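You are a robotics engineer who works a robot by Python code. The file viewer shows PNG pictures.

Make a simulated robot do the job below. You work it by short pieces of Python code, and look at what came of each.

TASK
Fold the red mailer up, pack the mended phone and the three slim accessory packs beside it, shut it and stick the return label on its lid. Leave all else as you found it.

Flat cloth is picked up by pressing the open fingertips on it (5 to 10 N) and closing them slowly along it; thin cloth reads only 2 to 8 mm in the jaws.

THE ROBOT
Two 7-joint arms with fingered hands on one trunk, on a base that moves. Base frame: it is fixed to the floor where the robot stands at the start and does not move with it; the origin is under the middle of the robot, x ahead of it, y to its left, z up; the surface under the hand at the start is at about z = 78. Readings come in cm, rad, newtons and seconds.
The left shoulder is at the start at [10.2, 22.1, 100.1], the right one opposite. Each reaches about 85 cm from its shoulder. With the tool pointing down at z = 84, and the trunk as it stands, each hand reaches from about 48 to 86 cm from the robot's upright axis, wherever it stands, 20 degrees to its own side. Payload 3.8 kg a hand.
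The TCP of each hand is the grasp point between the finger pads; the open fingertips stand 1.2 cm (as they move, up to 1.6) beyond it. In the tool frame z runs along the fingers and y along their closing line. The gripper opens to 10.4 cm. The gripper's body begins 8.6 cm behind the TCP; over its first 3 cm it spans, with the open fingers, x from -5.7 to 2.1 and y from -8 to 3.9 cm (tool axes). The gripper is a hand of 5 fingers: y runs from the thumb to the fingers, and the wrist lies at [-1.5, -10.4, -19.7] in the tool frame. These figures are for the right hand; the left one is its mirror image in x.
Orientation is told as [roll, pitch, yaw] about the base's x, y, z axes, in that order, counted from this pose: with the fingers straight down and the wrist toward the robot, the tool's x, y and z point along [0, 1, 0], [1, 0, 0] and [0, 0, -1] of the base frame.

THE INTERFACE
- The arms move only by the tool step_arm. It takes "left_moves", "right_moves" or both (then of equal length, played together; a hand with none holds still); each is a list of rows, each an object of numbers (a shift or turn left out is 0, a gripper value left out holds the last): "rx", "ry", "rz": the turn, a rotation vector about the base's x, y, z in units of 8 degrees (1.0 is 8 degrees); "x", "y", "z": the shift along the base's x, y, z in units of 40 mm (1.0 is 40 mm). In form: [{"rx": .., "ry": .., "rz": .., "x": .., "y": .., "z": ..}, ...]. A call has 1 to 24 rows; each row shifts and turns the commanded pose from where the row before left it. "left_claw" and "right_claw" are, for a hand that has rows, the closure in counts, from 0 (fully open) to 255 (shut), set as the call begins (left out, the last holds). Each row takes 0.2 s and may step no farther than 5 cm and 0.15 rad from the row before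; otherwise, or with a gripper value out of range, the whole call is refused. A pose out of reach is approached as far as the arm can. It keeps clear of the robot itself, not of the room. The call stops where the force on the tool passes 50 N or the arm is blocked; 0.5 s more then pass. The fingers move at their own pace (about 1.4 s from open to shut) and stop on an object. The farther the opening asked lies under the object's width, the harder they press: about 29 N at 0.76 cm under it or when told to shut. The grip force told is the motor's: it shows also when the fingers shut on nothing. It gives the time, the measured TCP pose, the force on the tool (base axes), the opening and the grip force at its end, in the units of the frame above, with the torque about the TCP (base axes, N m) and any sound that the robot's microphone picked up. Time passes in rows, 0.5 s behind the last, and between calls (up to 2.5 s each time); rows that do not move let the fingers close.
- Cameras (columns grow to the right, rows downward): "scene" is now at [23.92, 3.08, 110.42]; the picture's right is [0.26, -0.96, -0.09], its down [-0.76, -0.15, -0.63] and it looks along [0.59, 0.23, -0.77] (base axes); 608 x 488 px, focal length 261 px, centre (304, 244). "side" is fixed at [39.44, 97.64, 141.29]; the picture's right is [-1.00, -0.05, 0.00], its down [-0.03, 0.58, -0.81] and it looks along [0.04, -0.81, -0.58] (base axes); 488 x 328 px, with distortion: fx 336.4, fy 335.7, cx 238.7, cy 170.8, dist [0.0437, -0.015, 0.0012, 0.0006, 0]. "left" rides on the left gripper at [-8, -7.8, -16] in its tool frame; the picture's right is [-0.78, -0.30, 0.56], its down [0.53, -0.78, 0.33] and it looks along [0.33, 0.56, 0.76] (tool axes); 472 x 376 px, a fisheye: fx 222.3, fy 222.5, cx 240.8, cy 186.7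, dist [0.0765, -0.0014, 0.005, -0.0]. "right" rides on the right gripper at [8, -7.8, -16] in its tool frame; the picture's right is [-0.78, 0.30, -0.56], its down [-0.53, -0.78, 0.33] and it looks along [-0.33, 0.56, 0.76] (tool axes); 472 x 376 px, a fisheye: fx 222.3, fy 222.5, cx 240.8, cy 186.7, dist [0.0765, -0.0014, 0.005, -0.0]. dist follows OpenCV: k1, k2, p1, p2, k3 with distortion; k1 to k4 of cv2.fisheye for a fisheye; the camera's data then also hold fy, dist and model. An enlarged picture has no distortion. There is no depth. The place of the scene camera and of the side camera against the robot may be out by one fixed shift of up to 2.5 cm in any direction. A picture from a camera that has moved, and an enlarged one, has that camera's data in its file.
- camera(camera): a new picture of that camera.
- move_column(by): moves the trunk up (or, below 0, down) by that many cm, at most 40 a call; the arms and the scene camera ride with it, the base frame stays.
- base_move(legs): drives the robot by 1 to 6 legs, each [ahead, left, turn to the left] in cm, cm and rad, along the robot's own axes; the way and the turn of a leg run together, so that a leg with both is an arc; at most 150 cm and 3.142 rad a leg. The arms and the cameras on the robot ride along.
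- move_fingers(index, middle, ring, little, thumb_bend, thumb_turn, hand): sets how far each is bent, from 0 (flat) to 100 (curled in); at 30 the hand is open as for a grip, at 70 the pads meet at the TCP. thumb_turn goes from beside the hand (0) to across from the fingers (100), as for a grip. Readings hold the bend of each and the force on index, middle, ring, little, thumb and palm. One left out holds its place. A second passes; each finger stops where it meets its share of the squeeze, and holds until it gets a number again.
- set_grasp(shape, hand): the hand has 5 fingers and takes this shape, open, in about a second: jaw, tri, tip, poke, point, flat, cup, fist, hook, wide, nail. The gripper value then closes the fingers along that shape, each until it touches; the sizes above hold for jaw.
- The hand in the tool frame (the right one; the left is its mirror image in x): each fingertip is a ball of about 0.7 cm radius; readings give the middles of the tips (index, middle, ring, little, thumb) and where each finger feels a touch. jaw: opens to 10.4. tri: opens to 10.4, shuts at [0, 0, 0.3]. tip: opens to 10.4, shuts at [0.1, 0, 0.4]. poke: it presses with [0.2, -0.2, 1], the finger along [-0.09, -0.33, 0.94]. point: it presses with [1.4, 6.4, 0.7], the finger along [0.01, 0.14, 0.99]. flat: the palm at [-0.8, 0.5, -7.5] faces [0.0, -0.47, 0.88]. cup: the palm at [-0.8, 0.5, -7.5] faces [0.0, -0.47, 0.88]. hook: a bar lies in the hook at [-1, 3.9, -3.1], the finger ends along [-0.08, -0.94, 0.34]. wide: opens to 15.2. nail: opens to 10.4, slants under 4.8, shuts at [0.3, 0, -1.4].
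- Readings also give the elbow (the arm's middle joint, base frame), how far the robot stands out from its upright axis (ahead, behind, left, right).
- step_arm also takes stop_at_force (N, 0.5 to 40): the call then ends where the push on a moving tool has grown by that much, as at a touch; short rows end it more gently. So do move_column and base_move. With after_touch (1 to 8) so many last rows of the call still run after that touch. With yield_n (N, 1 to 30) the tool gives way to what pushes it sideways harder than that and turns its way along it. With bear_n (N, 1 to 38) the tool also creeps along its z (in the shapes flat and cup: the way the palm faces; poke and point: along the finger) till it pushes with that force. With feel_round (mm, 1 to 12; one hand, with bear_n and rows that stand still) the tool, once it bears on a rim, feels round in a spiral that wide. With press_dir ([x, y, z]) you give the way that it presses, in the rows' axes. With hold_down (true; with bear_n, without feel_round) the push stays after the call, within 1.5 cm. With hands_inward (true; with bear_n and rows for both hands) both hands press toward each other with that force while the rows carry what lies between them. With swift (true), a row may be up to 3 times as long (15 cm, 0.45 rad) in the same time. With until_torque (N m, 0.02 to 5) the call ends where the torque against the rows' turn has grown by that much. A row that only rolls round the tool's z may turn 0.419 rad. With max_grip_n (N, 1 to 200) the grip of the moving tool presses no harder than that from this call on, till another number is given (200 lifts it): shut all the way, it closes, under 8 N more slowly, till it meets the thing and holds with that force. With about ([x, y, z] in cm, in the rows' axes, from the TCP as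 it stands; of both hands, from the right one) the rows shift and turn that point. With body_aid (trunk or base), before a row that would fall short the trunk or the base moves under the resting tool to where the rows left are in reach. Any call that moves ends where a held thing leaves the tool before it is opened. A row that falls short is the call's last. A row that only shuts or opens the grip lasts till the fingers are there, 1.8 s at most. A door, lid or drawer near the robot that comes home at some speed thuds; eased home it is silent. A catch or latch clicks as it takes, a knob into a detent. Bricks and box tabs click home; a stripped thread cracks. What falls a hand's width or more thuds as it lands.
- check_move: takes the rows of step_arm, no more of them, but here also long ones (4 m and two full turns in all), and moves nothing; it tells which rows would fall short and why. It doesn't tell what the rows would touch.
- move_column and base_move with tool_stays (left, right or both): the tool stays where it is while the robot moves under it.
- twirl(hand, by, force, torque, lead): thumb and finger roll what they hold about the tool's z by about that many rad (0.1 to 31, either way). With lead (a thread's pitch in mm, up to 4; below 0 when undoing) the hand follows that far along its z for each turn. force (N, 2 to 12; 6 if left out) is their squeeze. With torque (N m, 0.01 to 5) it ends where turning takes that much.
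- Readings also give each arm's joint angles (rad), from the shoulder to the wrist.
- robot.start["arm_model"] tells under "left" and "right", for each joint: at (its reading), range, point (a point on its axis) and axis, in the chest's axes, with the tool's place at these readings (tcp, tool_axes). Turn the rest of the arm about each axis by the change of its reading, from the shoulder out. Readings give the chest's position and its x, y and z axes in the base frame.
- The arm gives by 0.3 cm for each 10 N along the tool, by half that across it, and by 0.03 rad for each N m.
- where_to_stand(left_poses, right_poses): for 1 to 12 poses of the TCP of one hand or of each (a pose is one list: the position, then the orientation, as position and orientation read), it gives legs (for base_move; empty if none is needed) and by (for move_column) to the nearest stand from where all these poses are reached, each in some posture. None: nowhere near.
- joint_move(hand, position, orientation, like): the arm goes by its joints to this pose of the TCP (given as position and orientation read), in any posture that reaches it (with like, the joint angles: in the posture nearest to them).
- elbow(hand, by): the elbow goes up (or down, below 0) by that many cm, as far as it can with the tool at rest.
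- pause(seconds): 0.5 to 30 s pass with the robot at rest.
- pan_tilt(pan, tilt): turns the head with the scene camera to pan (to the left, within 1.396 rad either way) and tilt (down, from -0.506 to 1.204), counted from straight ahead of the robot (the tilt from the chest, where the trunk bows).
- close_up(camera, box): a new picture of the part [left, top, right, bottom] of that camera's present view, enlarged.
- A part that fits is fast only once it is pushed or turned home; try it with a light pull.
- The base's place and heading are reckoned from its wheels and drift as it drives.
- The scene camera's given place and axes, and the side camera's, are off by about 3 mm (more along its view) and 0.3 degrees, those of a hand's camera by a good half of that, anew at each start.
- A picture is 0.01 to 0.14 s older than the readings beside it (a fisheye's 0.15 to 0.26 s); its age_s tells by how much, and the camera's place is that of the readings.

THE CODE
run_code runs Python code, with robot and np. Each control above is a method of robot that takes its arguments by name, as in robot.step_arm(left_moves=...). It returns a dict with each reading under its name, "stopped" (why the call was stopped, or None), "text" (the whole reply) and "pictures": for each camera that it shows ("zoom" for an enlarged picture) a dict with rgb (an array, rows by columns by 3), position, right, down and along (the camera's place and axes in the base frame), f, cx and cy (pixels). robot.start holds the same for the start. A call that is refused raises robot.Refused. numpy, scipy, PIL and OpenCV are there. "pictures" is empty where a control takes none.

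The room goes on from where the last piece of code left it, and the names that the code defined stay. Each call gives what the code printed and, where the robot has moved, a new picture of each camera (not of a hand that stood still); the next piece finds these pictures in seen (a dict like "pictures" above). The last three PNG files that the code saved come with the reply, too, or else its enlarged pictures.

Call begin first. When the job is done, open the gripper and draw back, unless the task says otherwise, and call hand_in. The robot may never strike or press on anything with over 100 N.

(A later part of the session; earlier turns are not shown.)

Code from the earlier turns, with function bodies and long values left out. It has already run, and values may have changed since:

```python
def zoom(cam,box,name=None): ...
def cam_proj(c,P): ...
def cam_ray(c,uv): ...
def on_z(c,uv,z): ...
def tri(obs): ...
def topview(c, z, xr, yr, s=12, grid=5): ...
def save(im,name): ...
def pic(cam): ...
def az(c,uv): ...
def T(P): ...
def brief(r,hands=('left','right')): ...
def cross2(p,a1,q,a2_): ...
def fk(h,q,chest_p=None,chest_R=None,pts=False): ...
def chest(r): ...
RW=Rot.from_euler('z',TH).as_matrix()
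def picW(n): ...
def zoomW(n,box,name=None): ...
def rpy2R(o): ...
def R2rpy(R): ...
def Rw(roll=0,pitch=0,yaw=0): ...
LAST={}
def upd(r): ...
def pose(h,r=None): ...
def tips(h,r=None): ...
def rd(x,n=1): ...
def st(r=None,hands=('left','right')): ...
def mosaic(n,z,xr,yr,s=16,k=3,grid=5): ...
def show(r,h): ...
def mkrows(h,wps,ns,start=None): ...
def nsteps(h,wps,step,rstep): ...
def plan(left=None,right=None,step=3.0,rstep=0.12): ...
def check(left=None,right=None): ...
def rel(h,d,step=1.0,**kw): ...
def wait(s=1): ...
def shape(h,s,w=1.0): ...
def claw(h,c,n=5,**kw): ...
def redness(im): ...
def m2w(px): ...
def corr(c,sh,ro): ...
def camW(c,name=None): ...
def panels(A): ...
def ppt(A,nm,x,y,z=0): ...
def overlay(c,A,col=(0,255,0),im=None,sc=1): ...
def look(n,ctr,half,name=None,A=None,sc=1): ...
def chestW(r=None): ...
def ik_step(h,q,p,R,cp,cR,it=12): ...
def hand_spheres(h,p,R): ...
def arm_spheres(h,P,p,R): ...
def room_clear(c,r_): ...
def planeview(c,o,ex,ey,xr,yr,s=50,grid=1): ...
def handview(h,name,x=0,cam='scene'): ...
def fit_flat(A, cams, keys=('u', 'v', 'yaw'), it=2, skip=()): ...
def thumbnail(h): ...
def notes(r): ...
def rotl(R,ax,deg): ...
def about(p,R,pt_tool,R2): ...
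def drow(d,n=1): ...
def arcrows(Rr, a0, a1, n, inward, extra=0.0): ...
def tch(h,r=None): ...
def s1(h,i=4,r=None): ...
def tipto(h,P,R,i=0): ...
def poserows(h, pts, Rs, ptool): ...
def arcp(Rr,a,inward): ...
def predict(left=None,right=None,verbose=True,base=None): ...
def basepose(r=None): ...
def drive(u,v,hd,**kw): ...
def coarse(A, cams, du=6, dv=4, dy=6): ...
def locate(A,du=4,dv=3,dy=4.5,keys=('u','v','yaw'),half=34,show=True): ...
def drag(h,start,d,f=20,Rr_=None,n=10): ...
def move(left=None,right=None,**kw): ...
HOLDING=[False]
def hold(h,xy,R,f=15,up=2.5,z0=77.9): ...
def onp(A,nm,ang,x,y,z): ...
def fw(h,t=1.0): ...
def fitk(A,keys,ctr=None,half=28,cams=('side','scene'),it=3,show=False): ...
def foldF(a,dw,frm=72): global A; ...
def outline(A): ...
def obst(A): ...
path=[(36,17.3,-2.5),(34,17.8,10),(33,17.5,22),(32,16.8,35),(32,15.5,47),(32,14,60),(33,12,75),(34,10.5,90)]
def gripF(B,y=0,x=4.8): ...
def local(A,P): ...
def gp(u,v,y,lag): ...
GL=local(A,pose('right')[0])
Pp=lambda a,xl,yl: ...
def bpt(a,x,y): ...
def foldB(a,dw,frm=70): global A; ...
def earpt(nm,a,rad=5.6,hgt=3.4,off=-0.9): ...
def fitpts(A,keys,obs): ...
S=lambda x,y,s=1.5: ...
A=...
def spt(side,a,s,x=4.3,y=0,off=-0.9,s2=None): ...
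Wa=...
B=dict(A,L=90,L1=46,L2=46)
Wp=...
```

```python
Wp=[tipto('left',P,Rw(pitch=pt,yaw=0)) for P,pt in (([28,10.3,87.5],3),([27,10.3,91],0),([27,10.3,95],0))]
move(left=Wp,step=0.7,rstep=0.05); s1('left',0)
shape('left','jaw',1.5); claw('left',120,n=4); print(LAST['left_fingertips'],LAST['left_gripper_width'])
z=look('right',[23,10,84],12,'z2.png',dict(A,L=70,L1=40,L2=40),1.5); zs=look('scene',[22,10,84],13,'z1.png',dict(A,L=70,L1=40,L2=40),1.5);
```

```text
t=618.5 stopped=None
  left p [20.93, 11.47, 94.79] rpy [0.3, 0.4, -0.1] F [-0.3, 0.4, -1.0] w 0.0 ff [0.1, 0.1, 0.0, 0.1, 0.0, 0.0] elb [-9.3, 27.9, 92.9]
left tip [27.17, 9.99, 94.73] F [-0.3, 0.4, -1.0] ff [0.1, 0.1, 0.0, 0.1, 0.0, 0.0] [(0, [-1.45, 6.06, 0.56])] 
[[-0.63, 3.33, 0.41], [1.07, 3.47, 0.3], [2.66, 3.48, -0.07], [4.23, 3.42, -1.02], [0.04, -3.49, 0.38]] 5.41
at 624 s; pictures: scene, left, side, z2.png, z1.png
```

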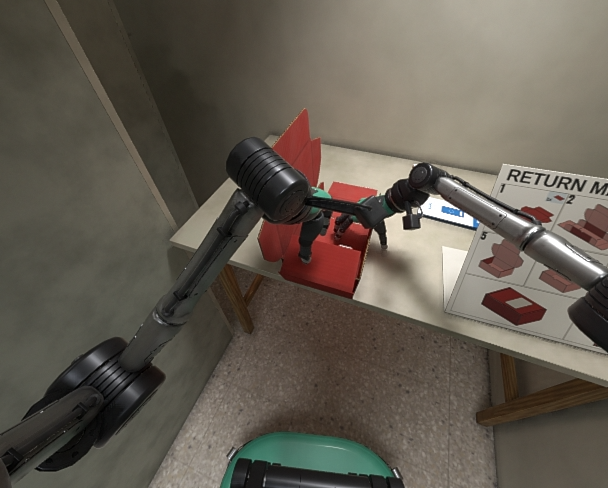

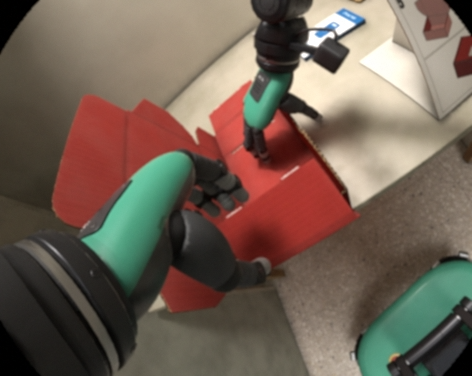

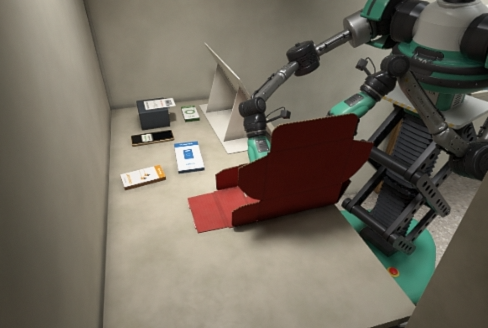

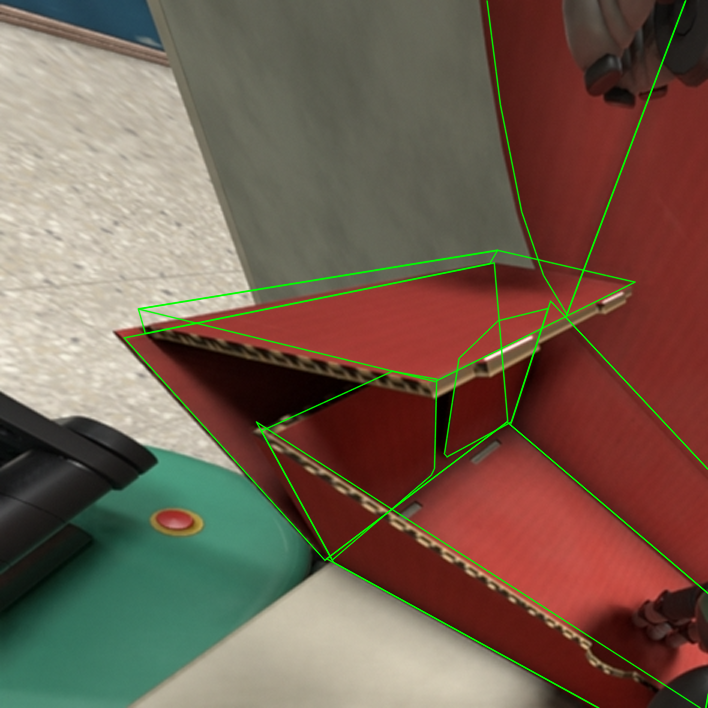

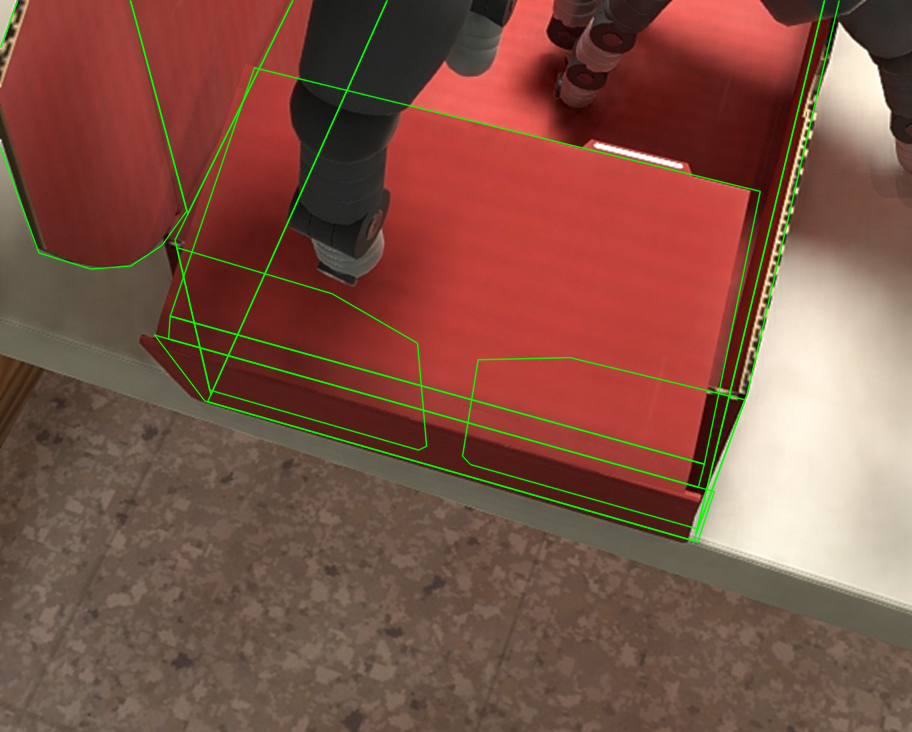

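```python
uc=ppt(A,'L',0,0)[0]; vc=9.0; print(uc)
Wp=[([21.5,vc,91],Rw(pitch=-22,yaw=2)),([20.9,vc,87.3],Rw(pitch=-28,yaw=2))]
predict(left=Wp)
move(left=Wp,step=1,rstep=0.08); print(LAST['left_finger forces'])
Wp=[([22.5,vc,86.3],Rw(pitch=-28,yaw=2)),([uc+2.25,vc,85.3],Rw(pitch=-25,yaw=2))]
move(left=Wp,step=0.4,rstep=0.05); print(LAST['left_finger forces'])
look('right',[23,10,84],12,'z1.png',None,1.5)
Wp=[([uc+2.55,vc,84],Rw(pitch=-12,yaw=2)),([uc+2.65,vc,83],Rw(pitch=0,yaw=2))]
move(left=Wp,step=0.4,rstep=0.05); print(LAST['left_finger forces'])
look('right',[23,10,84],12,'z2.png',None,1.5);
```

```text
22.080061606030785
 pred left err 0.000 q [0.2, 0.45, -0.82, 2.25, -0.39, -1.1, 0.81] elb [-21.9, 30.1, 90.4] {}
 pred arm-arm 11.4
t=628.0 stopped=None
  left p [20.91, 9.21, 87.49] rpy [-0.0, -28.2, 2.0] F [0.9, 0.5, 0.9] w 5.43 ff [0.3, 0.0, 0.1, 0.0, 0.0, 0.1] elb [-21.3, 30.8, 90.4]
[0.3, 0.0, 0.1, 0.0, 0.0, 0.1]
t=630.8 stopped=None
  left p [24.3, 8.85, 85.37] rpy [-0.1, -25.1, 2.0] F [-0.8, 0.5, 2.0] w 5.5 ff [0.0, 0.4, 0.1, 0.0, 0.9, 0.1] elb [-18.6, 29.2, 90.0]
[0.0, 0.4, 0.1, 0.0, 0.9, 0.1]
t=633.7 stopped=None
  left p [24.82, 9.11, 83.21] rpy [0.1, -0.1, 2.0] F [-1.5, -0.4, 3.0] w 4.95 ff [0.4, 1.4, 0.4, 0.1, 1.5, 0.1] elb [-11.6, 27.0, 91.6]
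[0.4, 1.4, 0.4, 0.1, 1.5, 0.1]
at 634 s; pictures: scene, left, side, z1.png, z2.png
```

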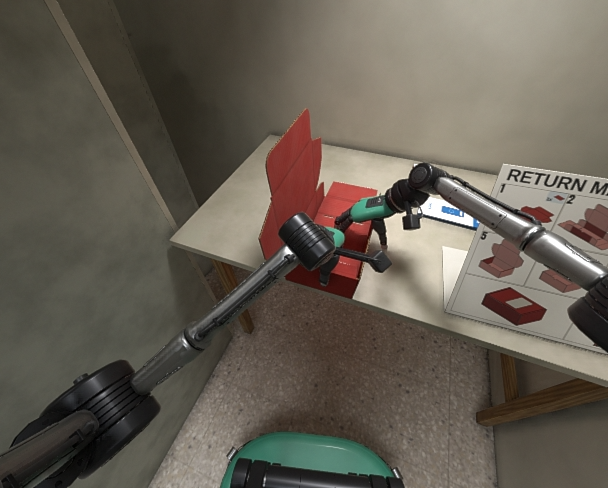

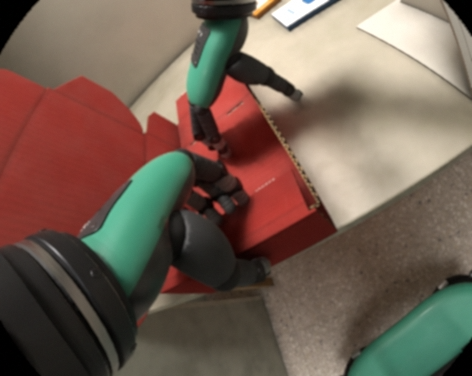

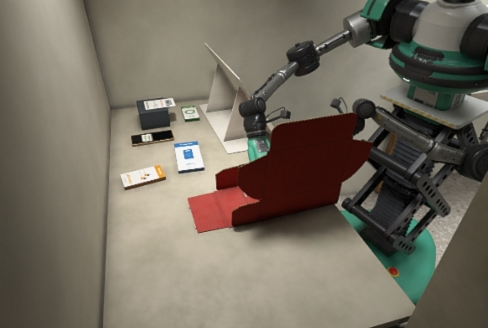

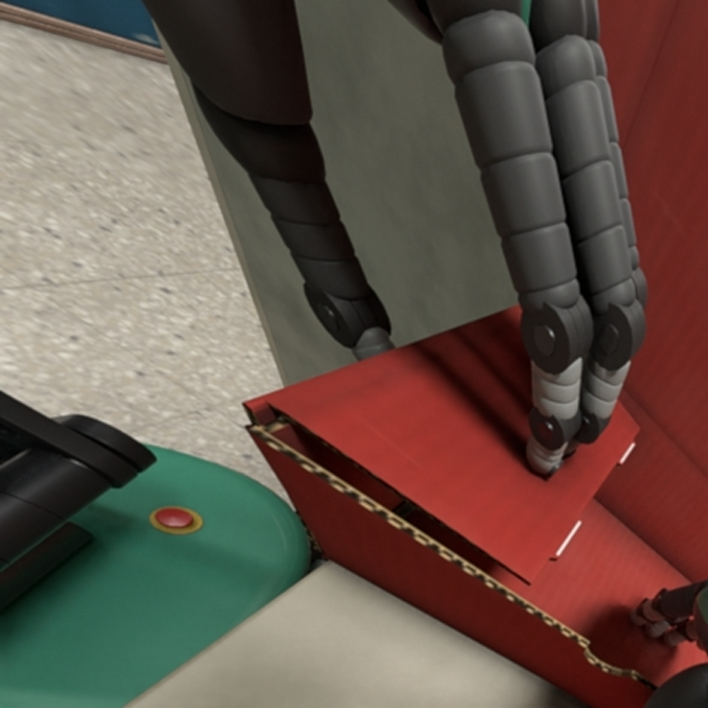

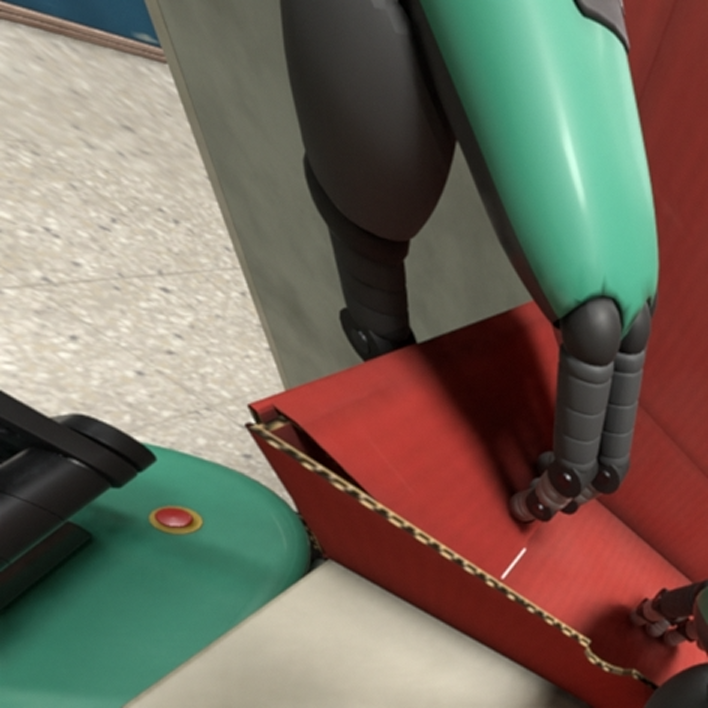

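```python
def closesteps(h,w0,ws,dirv,dz=-0.15,grip=18):
    w=w0
    for w1 in ws:
        r=upd(robot.step_arm(**{h+'_moves':drow(np.asarray(dirv,float)*(w-w1)/2+[0,0,dz],1)+[{}]*2,h+'_claw':int(round(255*(1-w1/10.4)))},max_grip_n=grip)); w=w1
        print(w1,'w',r[h+'_gripper_width'],'ff',r[h+'_finger forces'],'F',rd(RW.T@r[h+'_ft_force']),r['stopped']); notes(r)
closesteps('left',5.4,[4.6,3.8,3.0,2.3],[-1,0,0])
look('right',[23,10,82],9,'z1.png',None,1.5)
closesteps('left',2.3,[1.7,1.1],[-1,0,0],dz=0)
look('right',[23,10,82],9,'z2.png',None,1.5);
```

```text
4.6 w 4.09 ff [1.0, 0.8, 0.1, 0.0, 2.8, 0.0] F [-1.4, -1.1, 2.2] None
3.8 w 3.71 ff [1.2, 0.7, 0.0, 0.0, 2.1, 0.0] F [-0.2, -0.3, 2.7] None
3.0 w 2.74 ff [1.8, 0.0, 0.0, 0.0, 4.4, 0.0] F [-3.8, 0.4, 3.5] None
2.3 w 2.27 ff [4.4, 1.6, 0.0, 0.0, 7.9, 0.1] F [-1.4, 0.0, 2.6] None
1.7 w 1.87 ff [7.2, 5.2, 0.8, 0.0, 11.5, 0.0] F [2.9, 1.9, -0.1] None
1.1 w 1.54 ff [10.8, 7.5, 1.4, 0.9, 13.9, 0.0] F [6.5, 0.4, 1.2] None
at 643 s; pictures: scene, left, side, z1.png, z2.png
```

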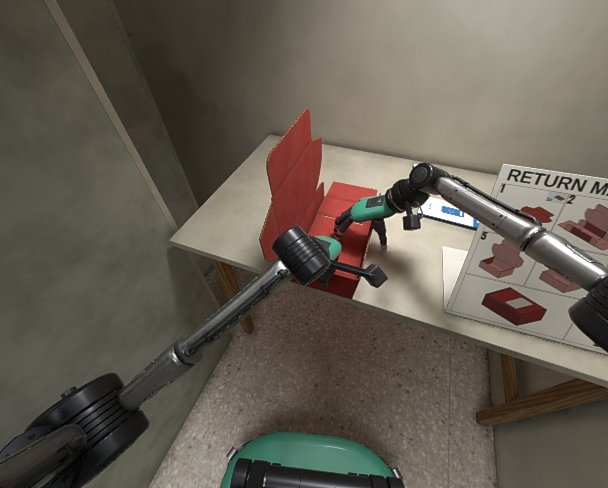

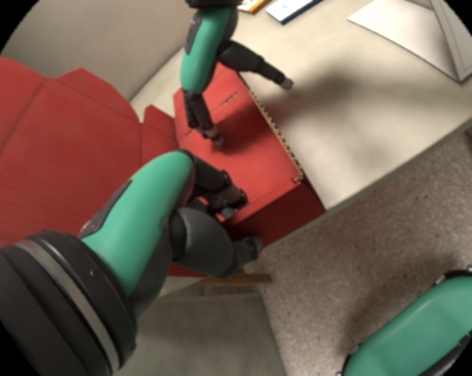

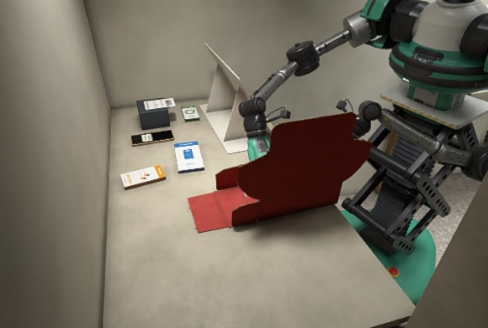

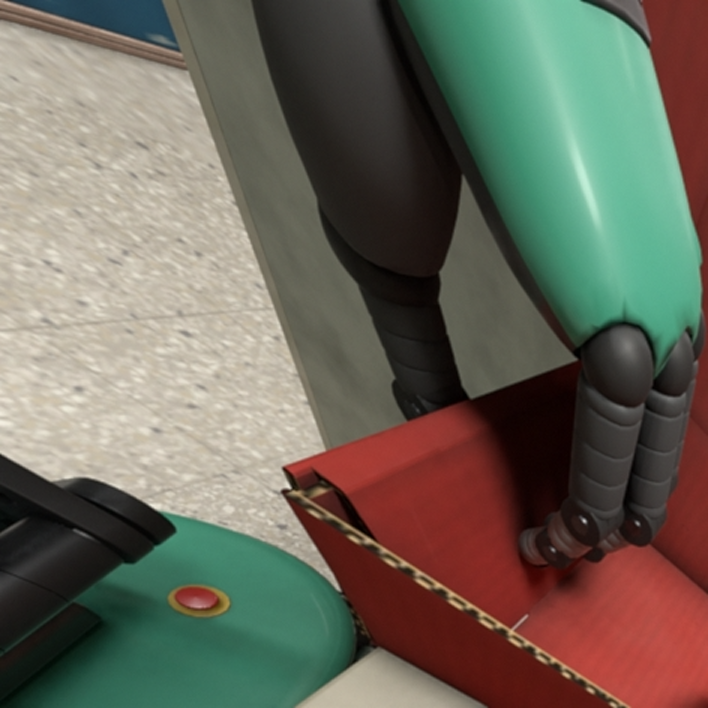

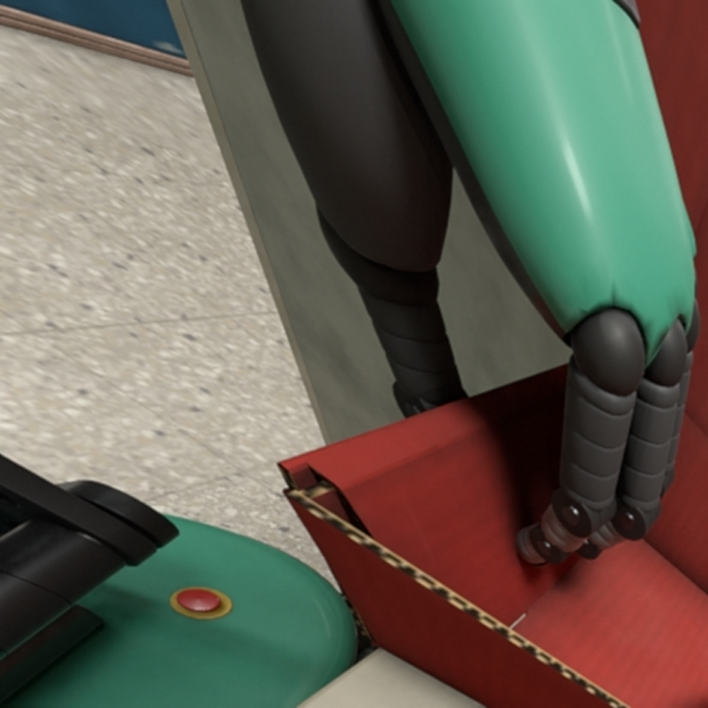

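```python
z=look('right',[23.5,8,79.5],5,'z1.png',None,1.5)
look('right',[23,10,82],9,'z2.png',dict(A,L=89,L1=95,L2=72),1.5)
print(tch('left'),LAST['left_fingertips']); print(rd(tips('left'),2))
save(topview(z,78.25,(20,30),(2,18),s=60,grid=1),'z3.png')
```

```text
[(0, [-0.52, 1.3, 0.54]), (1, [1.13, 1.28, 0.65]), (2, [2.87, 1.1, 0.18]), (3, [4.27, 0.72, -1.16]), (4, [0.01, -0.82, 0.29])] [[-0.47, 1.66, 0.4], [1.19, 1.74, 0.44], [2.77, 1.5, -0.06], [4.28, 1.16, -1.17], [0.04, -1.4, 0.31]]
[[24.59, 8.63, 82.02], [24.62, 10.29, 81.98], [24.32, 11.86, 82.48], [23.93, 13.36, 83.59], [21.51, 9.04, 82.09]]
at 646 s; pictures: z1.png, z2.png, z3.png
```

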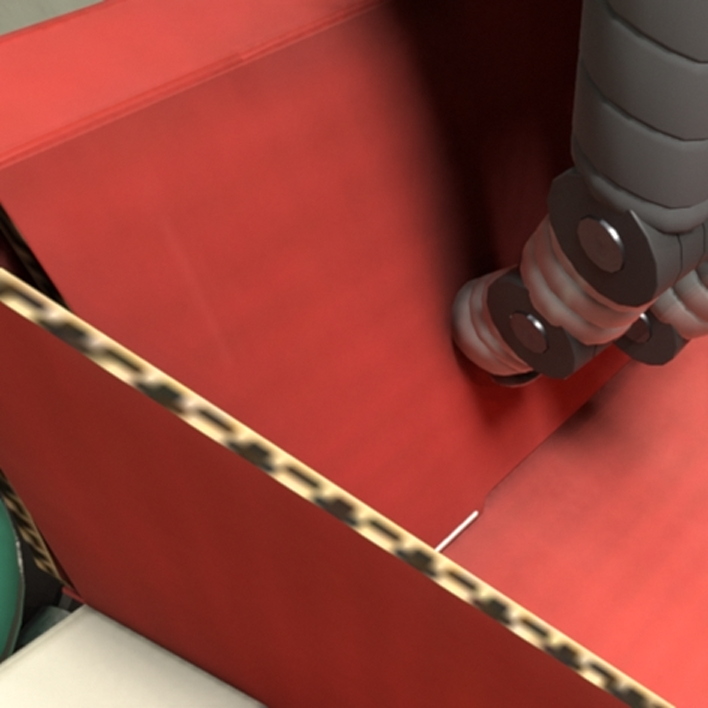

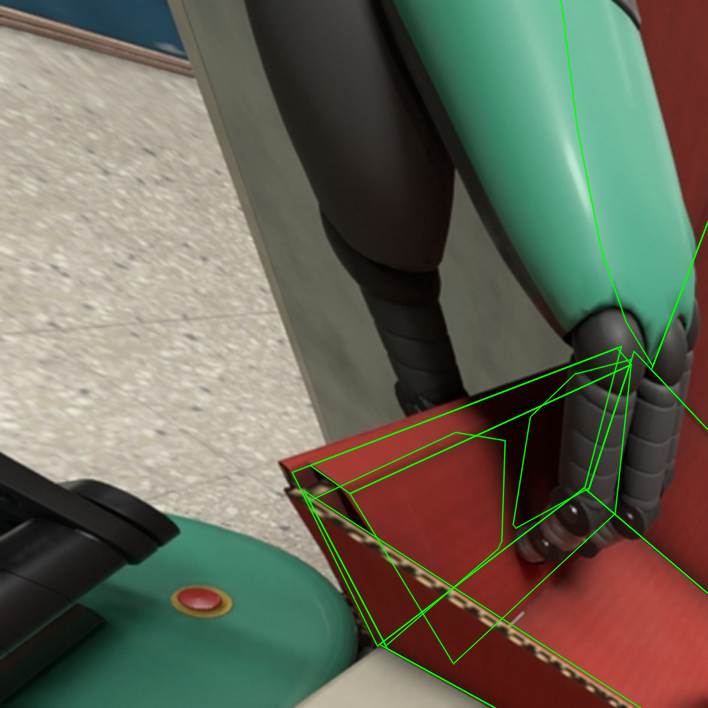

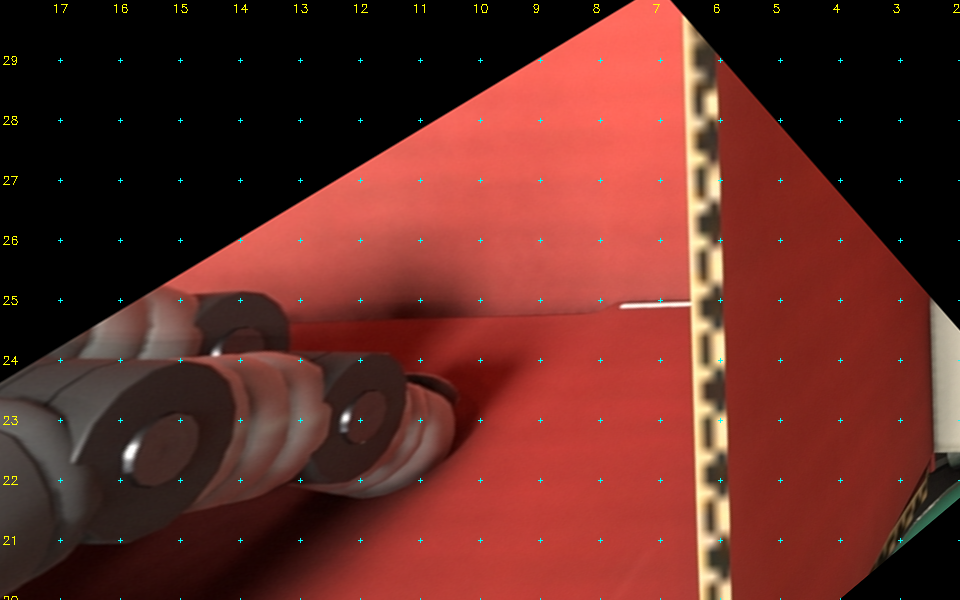

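```python
r=upd(robot.step_arm(left_moves=drow([0.9,0,0],2)+[{}]*2,left_claw=int(255*(1-3.6/10.4)),max_grip_n=28)); print(r['left_finger forces'],r['left_gripper_width'],r['stopped'])
move(left=([23.8,9,80.4],Rw(yaw=2)),step=0.4); print(LAST['left_finger forces'],rd(tips('left'),2))
closesteps('left',3.6,[2.8],[-1,0,0],dz=0,grip=28)
closesteps('left',2.8,[2.1,1.4],[-1,0,0],dz=0.25,grip=28)
z=look('right',[23.5,8,79.5],5,'z1.png',None,1.5)
```

```text
[0.0, 0.5, 0.0, 0.0, 0.0, 0.0] 4.24 None
t=650.4 stopped=None
  left p [23.89, 9.06, 80.33] rpy [-0.1, 0.2, 1.9] F [-0.5, -0.2, 1.6] w 3.72 ff [0.0, 0.6, 0.0, 0.0, 0.7, 0.0] elb [-13.3, 26.9, 90.7]
[0.0, 0.6, 0.0, 0.0, 0.7, 0.0] [[26.47, 8.56, 79.88], [26.41, 10.3, 79.85], [26.37, 11.87, 80.29], [26.45, 13.44, 81.51], [21.18, 9.03, 80.02]]
2.8 w 2.68 ff [5.5, 2.5, 0.8, 0.0, 13.2, 0.0] F [-4.1, 0.7, 0.7] None
2.1 w 2.13 ff [2.8, 2.1, 0.5, 0.1, 7.1, 0.0] F [-0.3, -1.6, -6.0] None
1.4 w 1.2 ff [5.4, 2.9, 0.4, 0.0, 12.9, 0.1] F [-4.6, 1.1, -3.9] None
  NOTE heard: click, click
at 654 s; pictures: scene, left, side, z1.png
```

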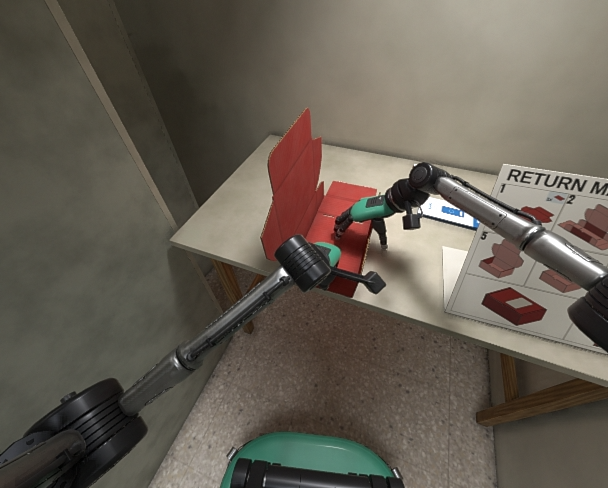

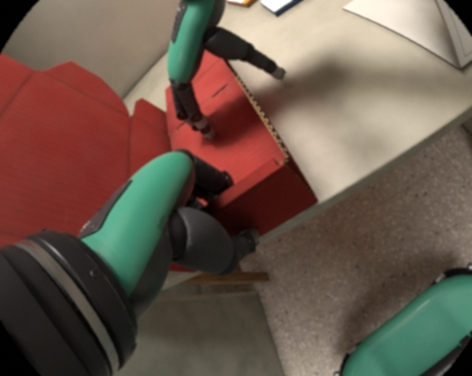

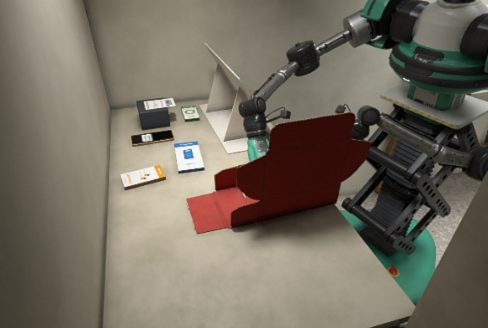

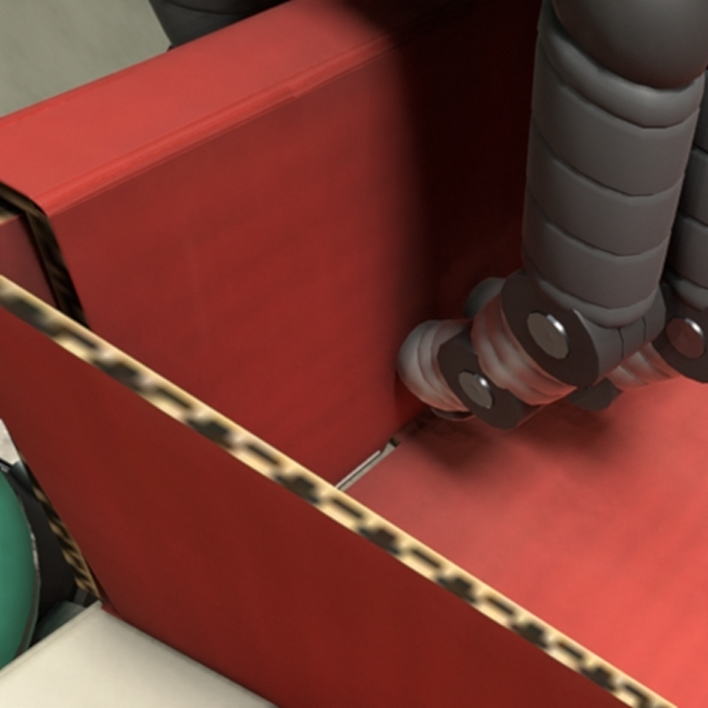

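```python
r=upd(robot.step_arm(left_moves=drow([-0.2,0,-0.45],2)+[{}]*2)); print(r['left_finger forces'],rd(RW.T@r['left_ft_force'])); notes(r)
wait(10)
r=claw('left',150,n=4,max_grip_n=200); notes(r); print(r['left_finger forces'],r['stopped'])
move(left=([22.7,9,91],Rw(yaw=2)),step=1.5)
move(left=([18,13,94],Rw(pitch=-10,yaw=0)),step=1.5)
A.update(L=90,L1=90,L2=90,BL=90,FL=90,B=87,F=88)
A=fitk(A,('u','v','yaw','B','D','F'),ctr=[34,12,86],half=30,cams=('scene','side'),show=True)
look('right',[23,10,82],9,'z3.png',None,1.5);
```

```text
[0.0, 0.0, 0.1, 0.0, 0.0, 0.1] [-0.1, 0.1, 0.2]
  NOTE heard: click, click
[0.1, 0.0, 0.0, 0.0, 0.0, 0.0] None
t=670.5 stopped=None
  left p [22.63, 9.06, 90.97] rpy [0.0, 0.3, 1.9] F [-0.6, -0.4, -0.7] w 4.28 ff [0.0, 0.0, 0.0, 0.1, 0.0, 0.0] elb [-9.5, 27.5, 92.7]
t=672.0 stopped=None
  left p [17.86, 12.88, 94.14] rpy [-0.0, -10.3, 0.1] F [1.1, 0.8, 0.6] w 4.28 ff [0.0, 0.0, 0.0, 0.0, 0.1, 0.0] elb [-15.7, 32.0, 92.2]
fit 340 rms 1.77 {'u': 34.51, 'v': 10.82, 'yaw': 92.54, 'B': 86.92, 'D': -1.88, 'F': 89.91}
at 674 s; pictures: scene, left, side, z1.png, z2.png, z3.png
```

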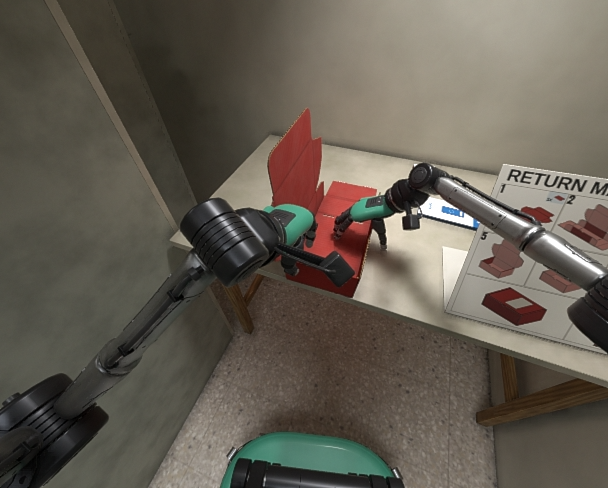

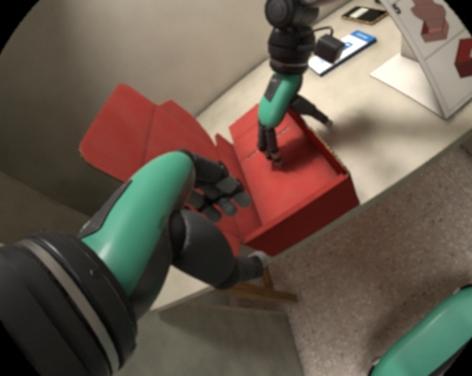

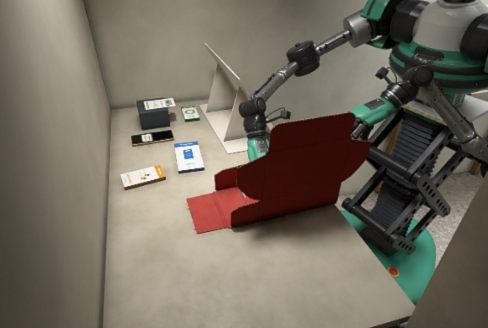

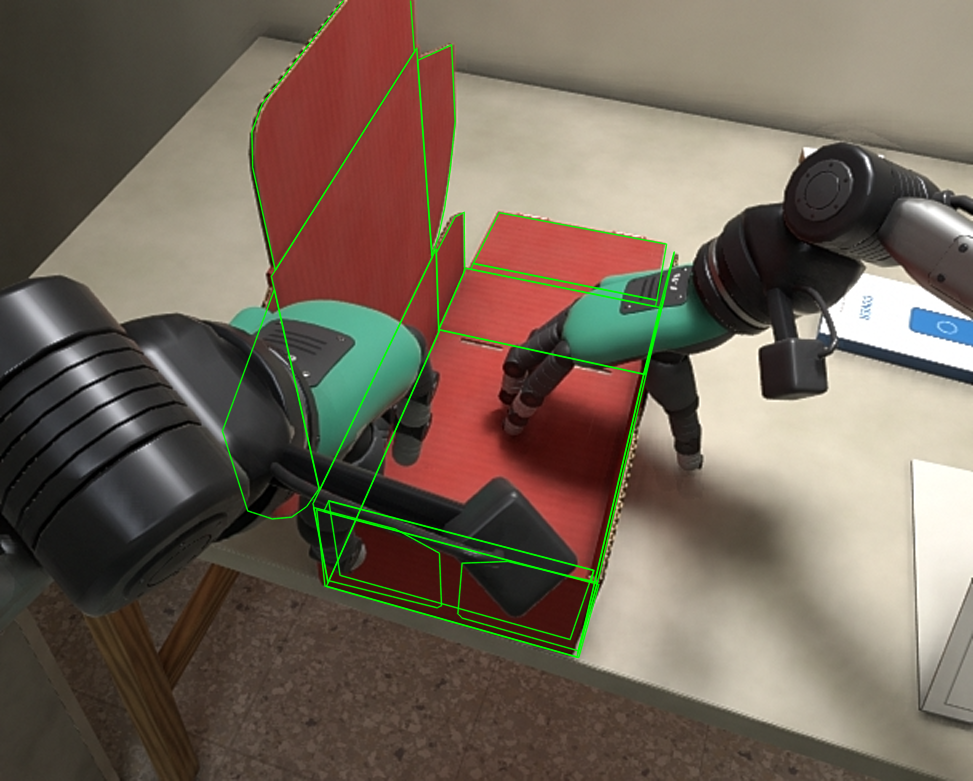

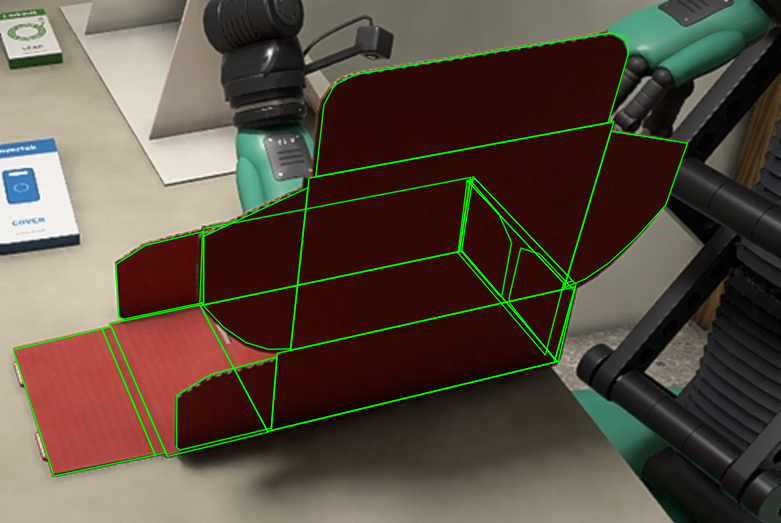

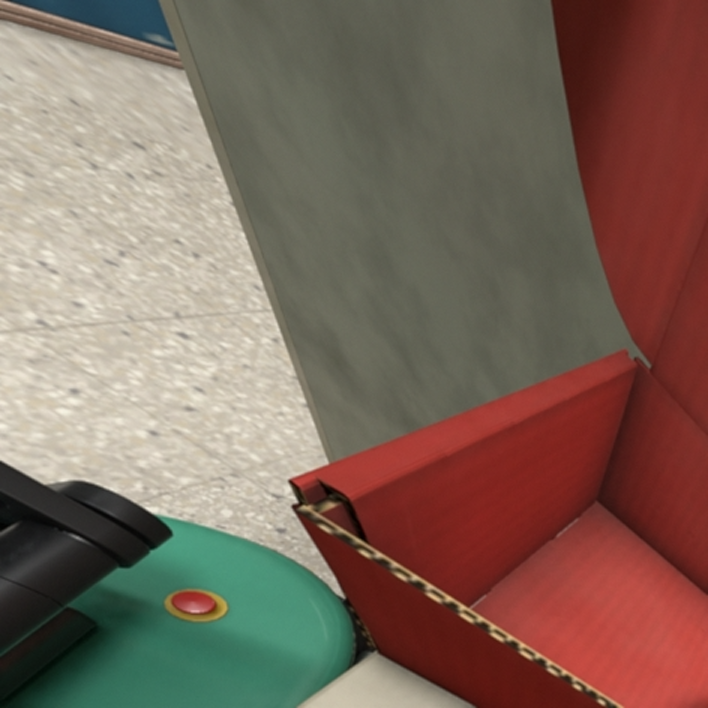

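```python
z=look('right',ppt(A,'base',4,11.4),3.2,'z1.png',None,1.5)
z=look('right',ppt(A,'base',0,11.4),7)
save(topview(z,78.25,(21,27),(3,19),s=70,grid=1),'z2.png'); print(rd(ppt(A,'base',4,11.17),2),rd(ppt(A,'base',4,11.68),2))
```

```text
[23.17, 14.32, 78.25] [22.66, 14.3, 78.25]
at 677 s; pictures: z1.png, z2.png
```

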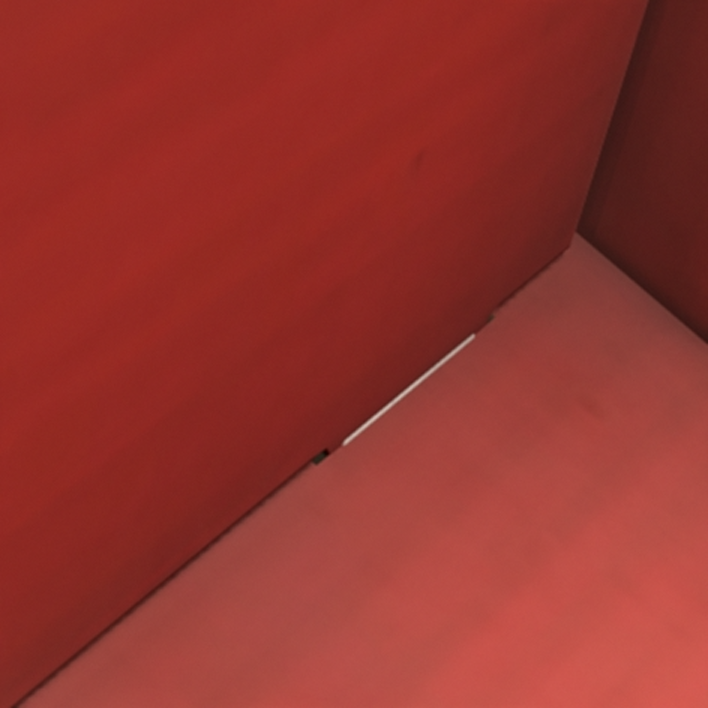

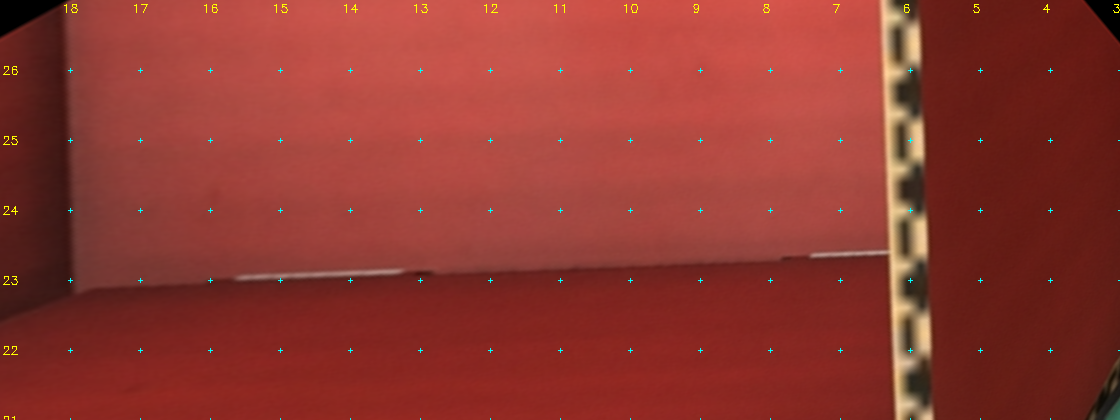

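```python
Lp=[([11,17,92],Rw(pitch=-20)),([10,33,91],Rw(pitch=-25))]
predict(left=Lp); move(left=Lp)
move(right=(pose('right')[0]+[0,0,4],None),step=1.5)
g=gripF(A,y=-1.2); move(right=g,step=1.5)
r=claw('right',255,n=6,max_grip_n=28); print(r['right_finger forces']); HOLDING[0]=True
GL=local(A,pose('right')[0]); print(GL)
def gp(u,v,y,lag,z=83.0):
    M=panels(dict(A,u=u,v=v,yaw=y))['base'][0]; p=(M@np.r_[GL,1])[:3]; p[2]=z; return (p,Rw(yaw=y+lag))
path=[(33.5,13,80),(32.5,15.5,62),(32.5,17.5,45),(33,18.5,22),(35,18.5,0)]
for u,v,y in path: print(obst(dict(A,u=u,v=v,yaw=y)))
predict(right=[gp(*q,0) for q in path])
move(right=[gp(*q,0) for q in path[:3]],step=0.6,rstep=0.04)
A.update(u=32.5,v=17.5,yaw=47); A=locate(A,2,2,6); print(obst(A))
```

```text
pred left err 0.227 q [-0.86, 1.01, 0.55, 2.5, 0.51, -0.52, 0.55] elb [-40.0, 40.6, 107.3] {'part': 3.2, 'reach': -0.2}
 pred arm-arm 19.0
 pred left err 0.227 q [-0.86, 1.01, 0.55, 2.5, 0.51, -0.52, 0.55] elb [-40.0, 40.6, 107.3] {'part': 3.2, 'reach': -0.2}
 pred arm-arm 19.0
Traceback (most recent call last):
  File "code67", line 2, in <module>
    predict(left=Lp); move(left=Lp)
                      ~~~~^^^^^^^^^
  File "code36", line 3, in move
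    r=_mv(left,right,**kw)
  File "code31", line 8, in move
    predict(left,right); raise RuntimeError('guard %s arm-arm %.1f'%(bad,dm))
                         ^^^^^^^^^^^^^^^^^^^^^^^^^^^^^^^^^^^^^^^^^^^^^^^^^^^^
RuntimeError: guard [('left', 'reach', np.float64(-0.23))] arm-arm 19.0
at 677 s; pictures: none, as the robot has not moved
```

```python
for Lp in ([([14,17,90],Rw(pitch=-25)),([14,36,88],Rw(pitch=-35))],[([14,17,90],Rw(pitch=-25)),([14,38,84],Rw(pitch=-45,yaw=10))],[([14,17,90],Rw(pitch=-25)),([12,36,80],Rw(pitch=-50,yaw=0))]):
    predict(left=Lp)
```

```text
pred left err 0.109 q [-0.69, 1.06, 0.28, 2.26, -0.03, -0.24, 1.0] elb [-37.6, 41.6, 105.8] {'part': 3.6, 'reach': -0.1}
 pred arm-arm 18.4
 pred left err 0.109 q [-0.54, 0.58, 0.15, 2.12, -0.53, -0.09, 1.1] elb [-39.4, 31.2, 96.3] {'part': 7.1, 'reach': -0.1}
 pred arm-arm 18.4
 pred left err 0.109 q [-0.53, 0.43, 0.19, 1.94, -0.57, 0.33, 1.0] elb [-39.6, 27.4, 94.6] {'part': 7.2, 'reach': -0.1}
 pred arm-arm 18.4
at 677 s; pictures: none, as the robot has not moved
```

```python
Lp=[([15.5,13,87],Rw(pitch=-20)),([13,15,83],Rw(pitch=-35)),([12,38,82],Rw(pitch=-45,yaw=5))]
predict(left=Lp); move(left=Lp)
move(right=(pose('right')[0]+[0,0,4],None),step=1.5)
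g=gripF(A,y=-1.2); move(right=g,step=1.5)
r=claw('right',255,n=6,max_grip_n=28); print(r['right_finger forces']); HOLDING[0]=True
GL=local(A,pose('right')[0]); print(GL)
def gp(u,v,y,lag,z=83.0):
    M=panels(dict(A,u=u,v=v,yaw=y))['base'][0]; p=(M@np.r_[GL,1])[:3]; p[2]=z; return (p,Rw(yaw=y+lag))
path=[(33.5,13,80),(32.5,15.5,62),(32.5,17.5,45),(33,18.5,22),(35,18.5,0)]
for u,v,y in path: print(obst(dict(A,u=u,v=v,yaw=y)))
predict(right=[gp(*q,0) for q in path])
move(right=[gp(*q,0) for q in path[:3]],step=0.6,rstep=0.04)
A.update(u=32.5,v=17.5,yaw=47); A=locate(A,2,2,6); print(obst(A))
```

```text
pred left err 0.002 q [-0.56, 0.46, 0.24, 2.06, -1.12, 0.16, 1.61] elb [-40.2, 28.2, 95.4] {'part': 9.3}
 pred arm-arm 16.7
t=682.1 stopped=None
  left p [12.31, 38.06, 81.98] rpy [-0.3, -45.3, 5.3] F [0.6, 0.3, 0.2] w 4.28 ff [0.0, 0.1, 0.1, 0.0, 0.1, 0.0] elb [-39.8, 28.7, 95.8]
t=683.2 stopped=None
  right p [38.5, 4.45, 82.12] rpy [-0.2, 4.1, 91.8] F [0.6, -0.7, -0.1] w 9.59 ff [0.1, 0.0, 0.0, 0.1, 0.0, 0.1] elb [16.1, -26.1, 105.9]
t=684.5 stopped=None
  right p [33.35, 2.72, 83.09] rpy [0.2, -0.2, 92.7] F [0.1, 0.5, 0.4] w 9.59 ff [0.0, 0.0, 0.0, 0.0, 0.0, 0.0] elb [14.2, -32.2, 105.1]
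[17.5, 4.1, 4.9, 0.0, 26.6, 0.1]
[-8.0224922   1.50797706  4.79      ]
{'sign': 17.7, 'blue': 8.9, 'orange': 8.6, 'part': 27.8, 'wall': 21.7}
{'sign': 13.5, 'blue': 3.8, 'orange': 11.4, 'part': 21.0, 'wall': 23.4}
{'sign': 7.9, 'blue': 5.1, 'orange': 11.6, 'part': 16.4, 'wall': 26.6}
{'sign': 5.1, 'blue': 4.9, 'orange': 16.7, 'part': 15.8, 'wall': 33.9}
{'sign': 5.7, 'blue': 11.8, 'orange': 23.1, 'part': 22.3, 'wall': 38.9}
 pred right err 0.000 q [1.06, -0.02, -1.28, 1.33, 0.25, -1.6, 1.44] elb [11.5, -14.0, 101.2] {'sign': 5.4}
 pred arm-arm 13.1
t=694.2 stopped=None
  right p [26.17, 13.16, 82.96] rpy [0.0, 0.0, 45.1] F [0.5, -0.4, 0.7] w 0.03 ff [19.6, 2.7, 5.0, 0.1, 27.4, 0.0] elb [13.9, -27.9, 102.0]
fit 215 rms 1.54 {'u': 32.73, 'v': 17.68, 'yaw': 42.07}
{'sign': 7.3, 'blue': 5.2, 'orange': 11.5, 'part': 16.0, 'wall': 27.2}
at 694 s; pictures: scene, right, left, side, z1.png, z2.png
```

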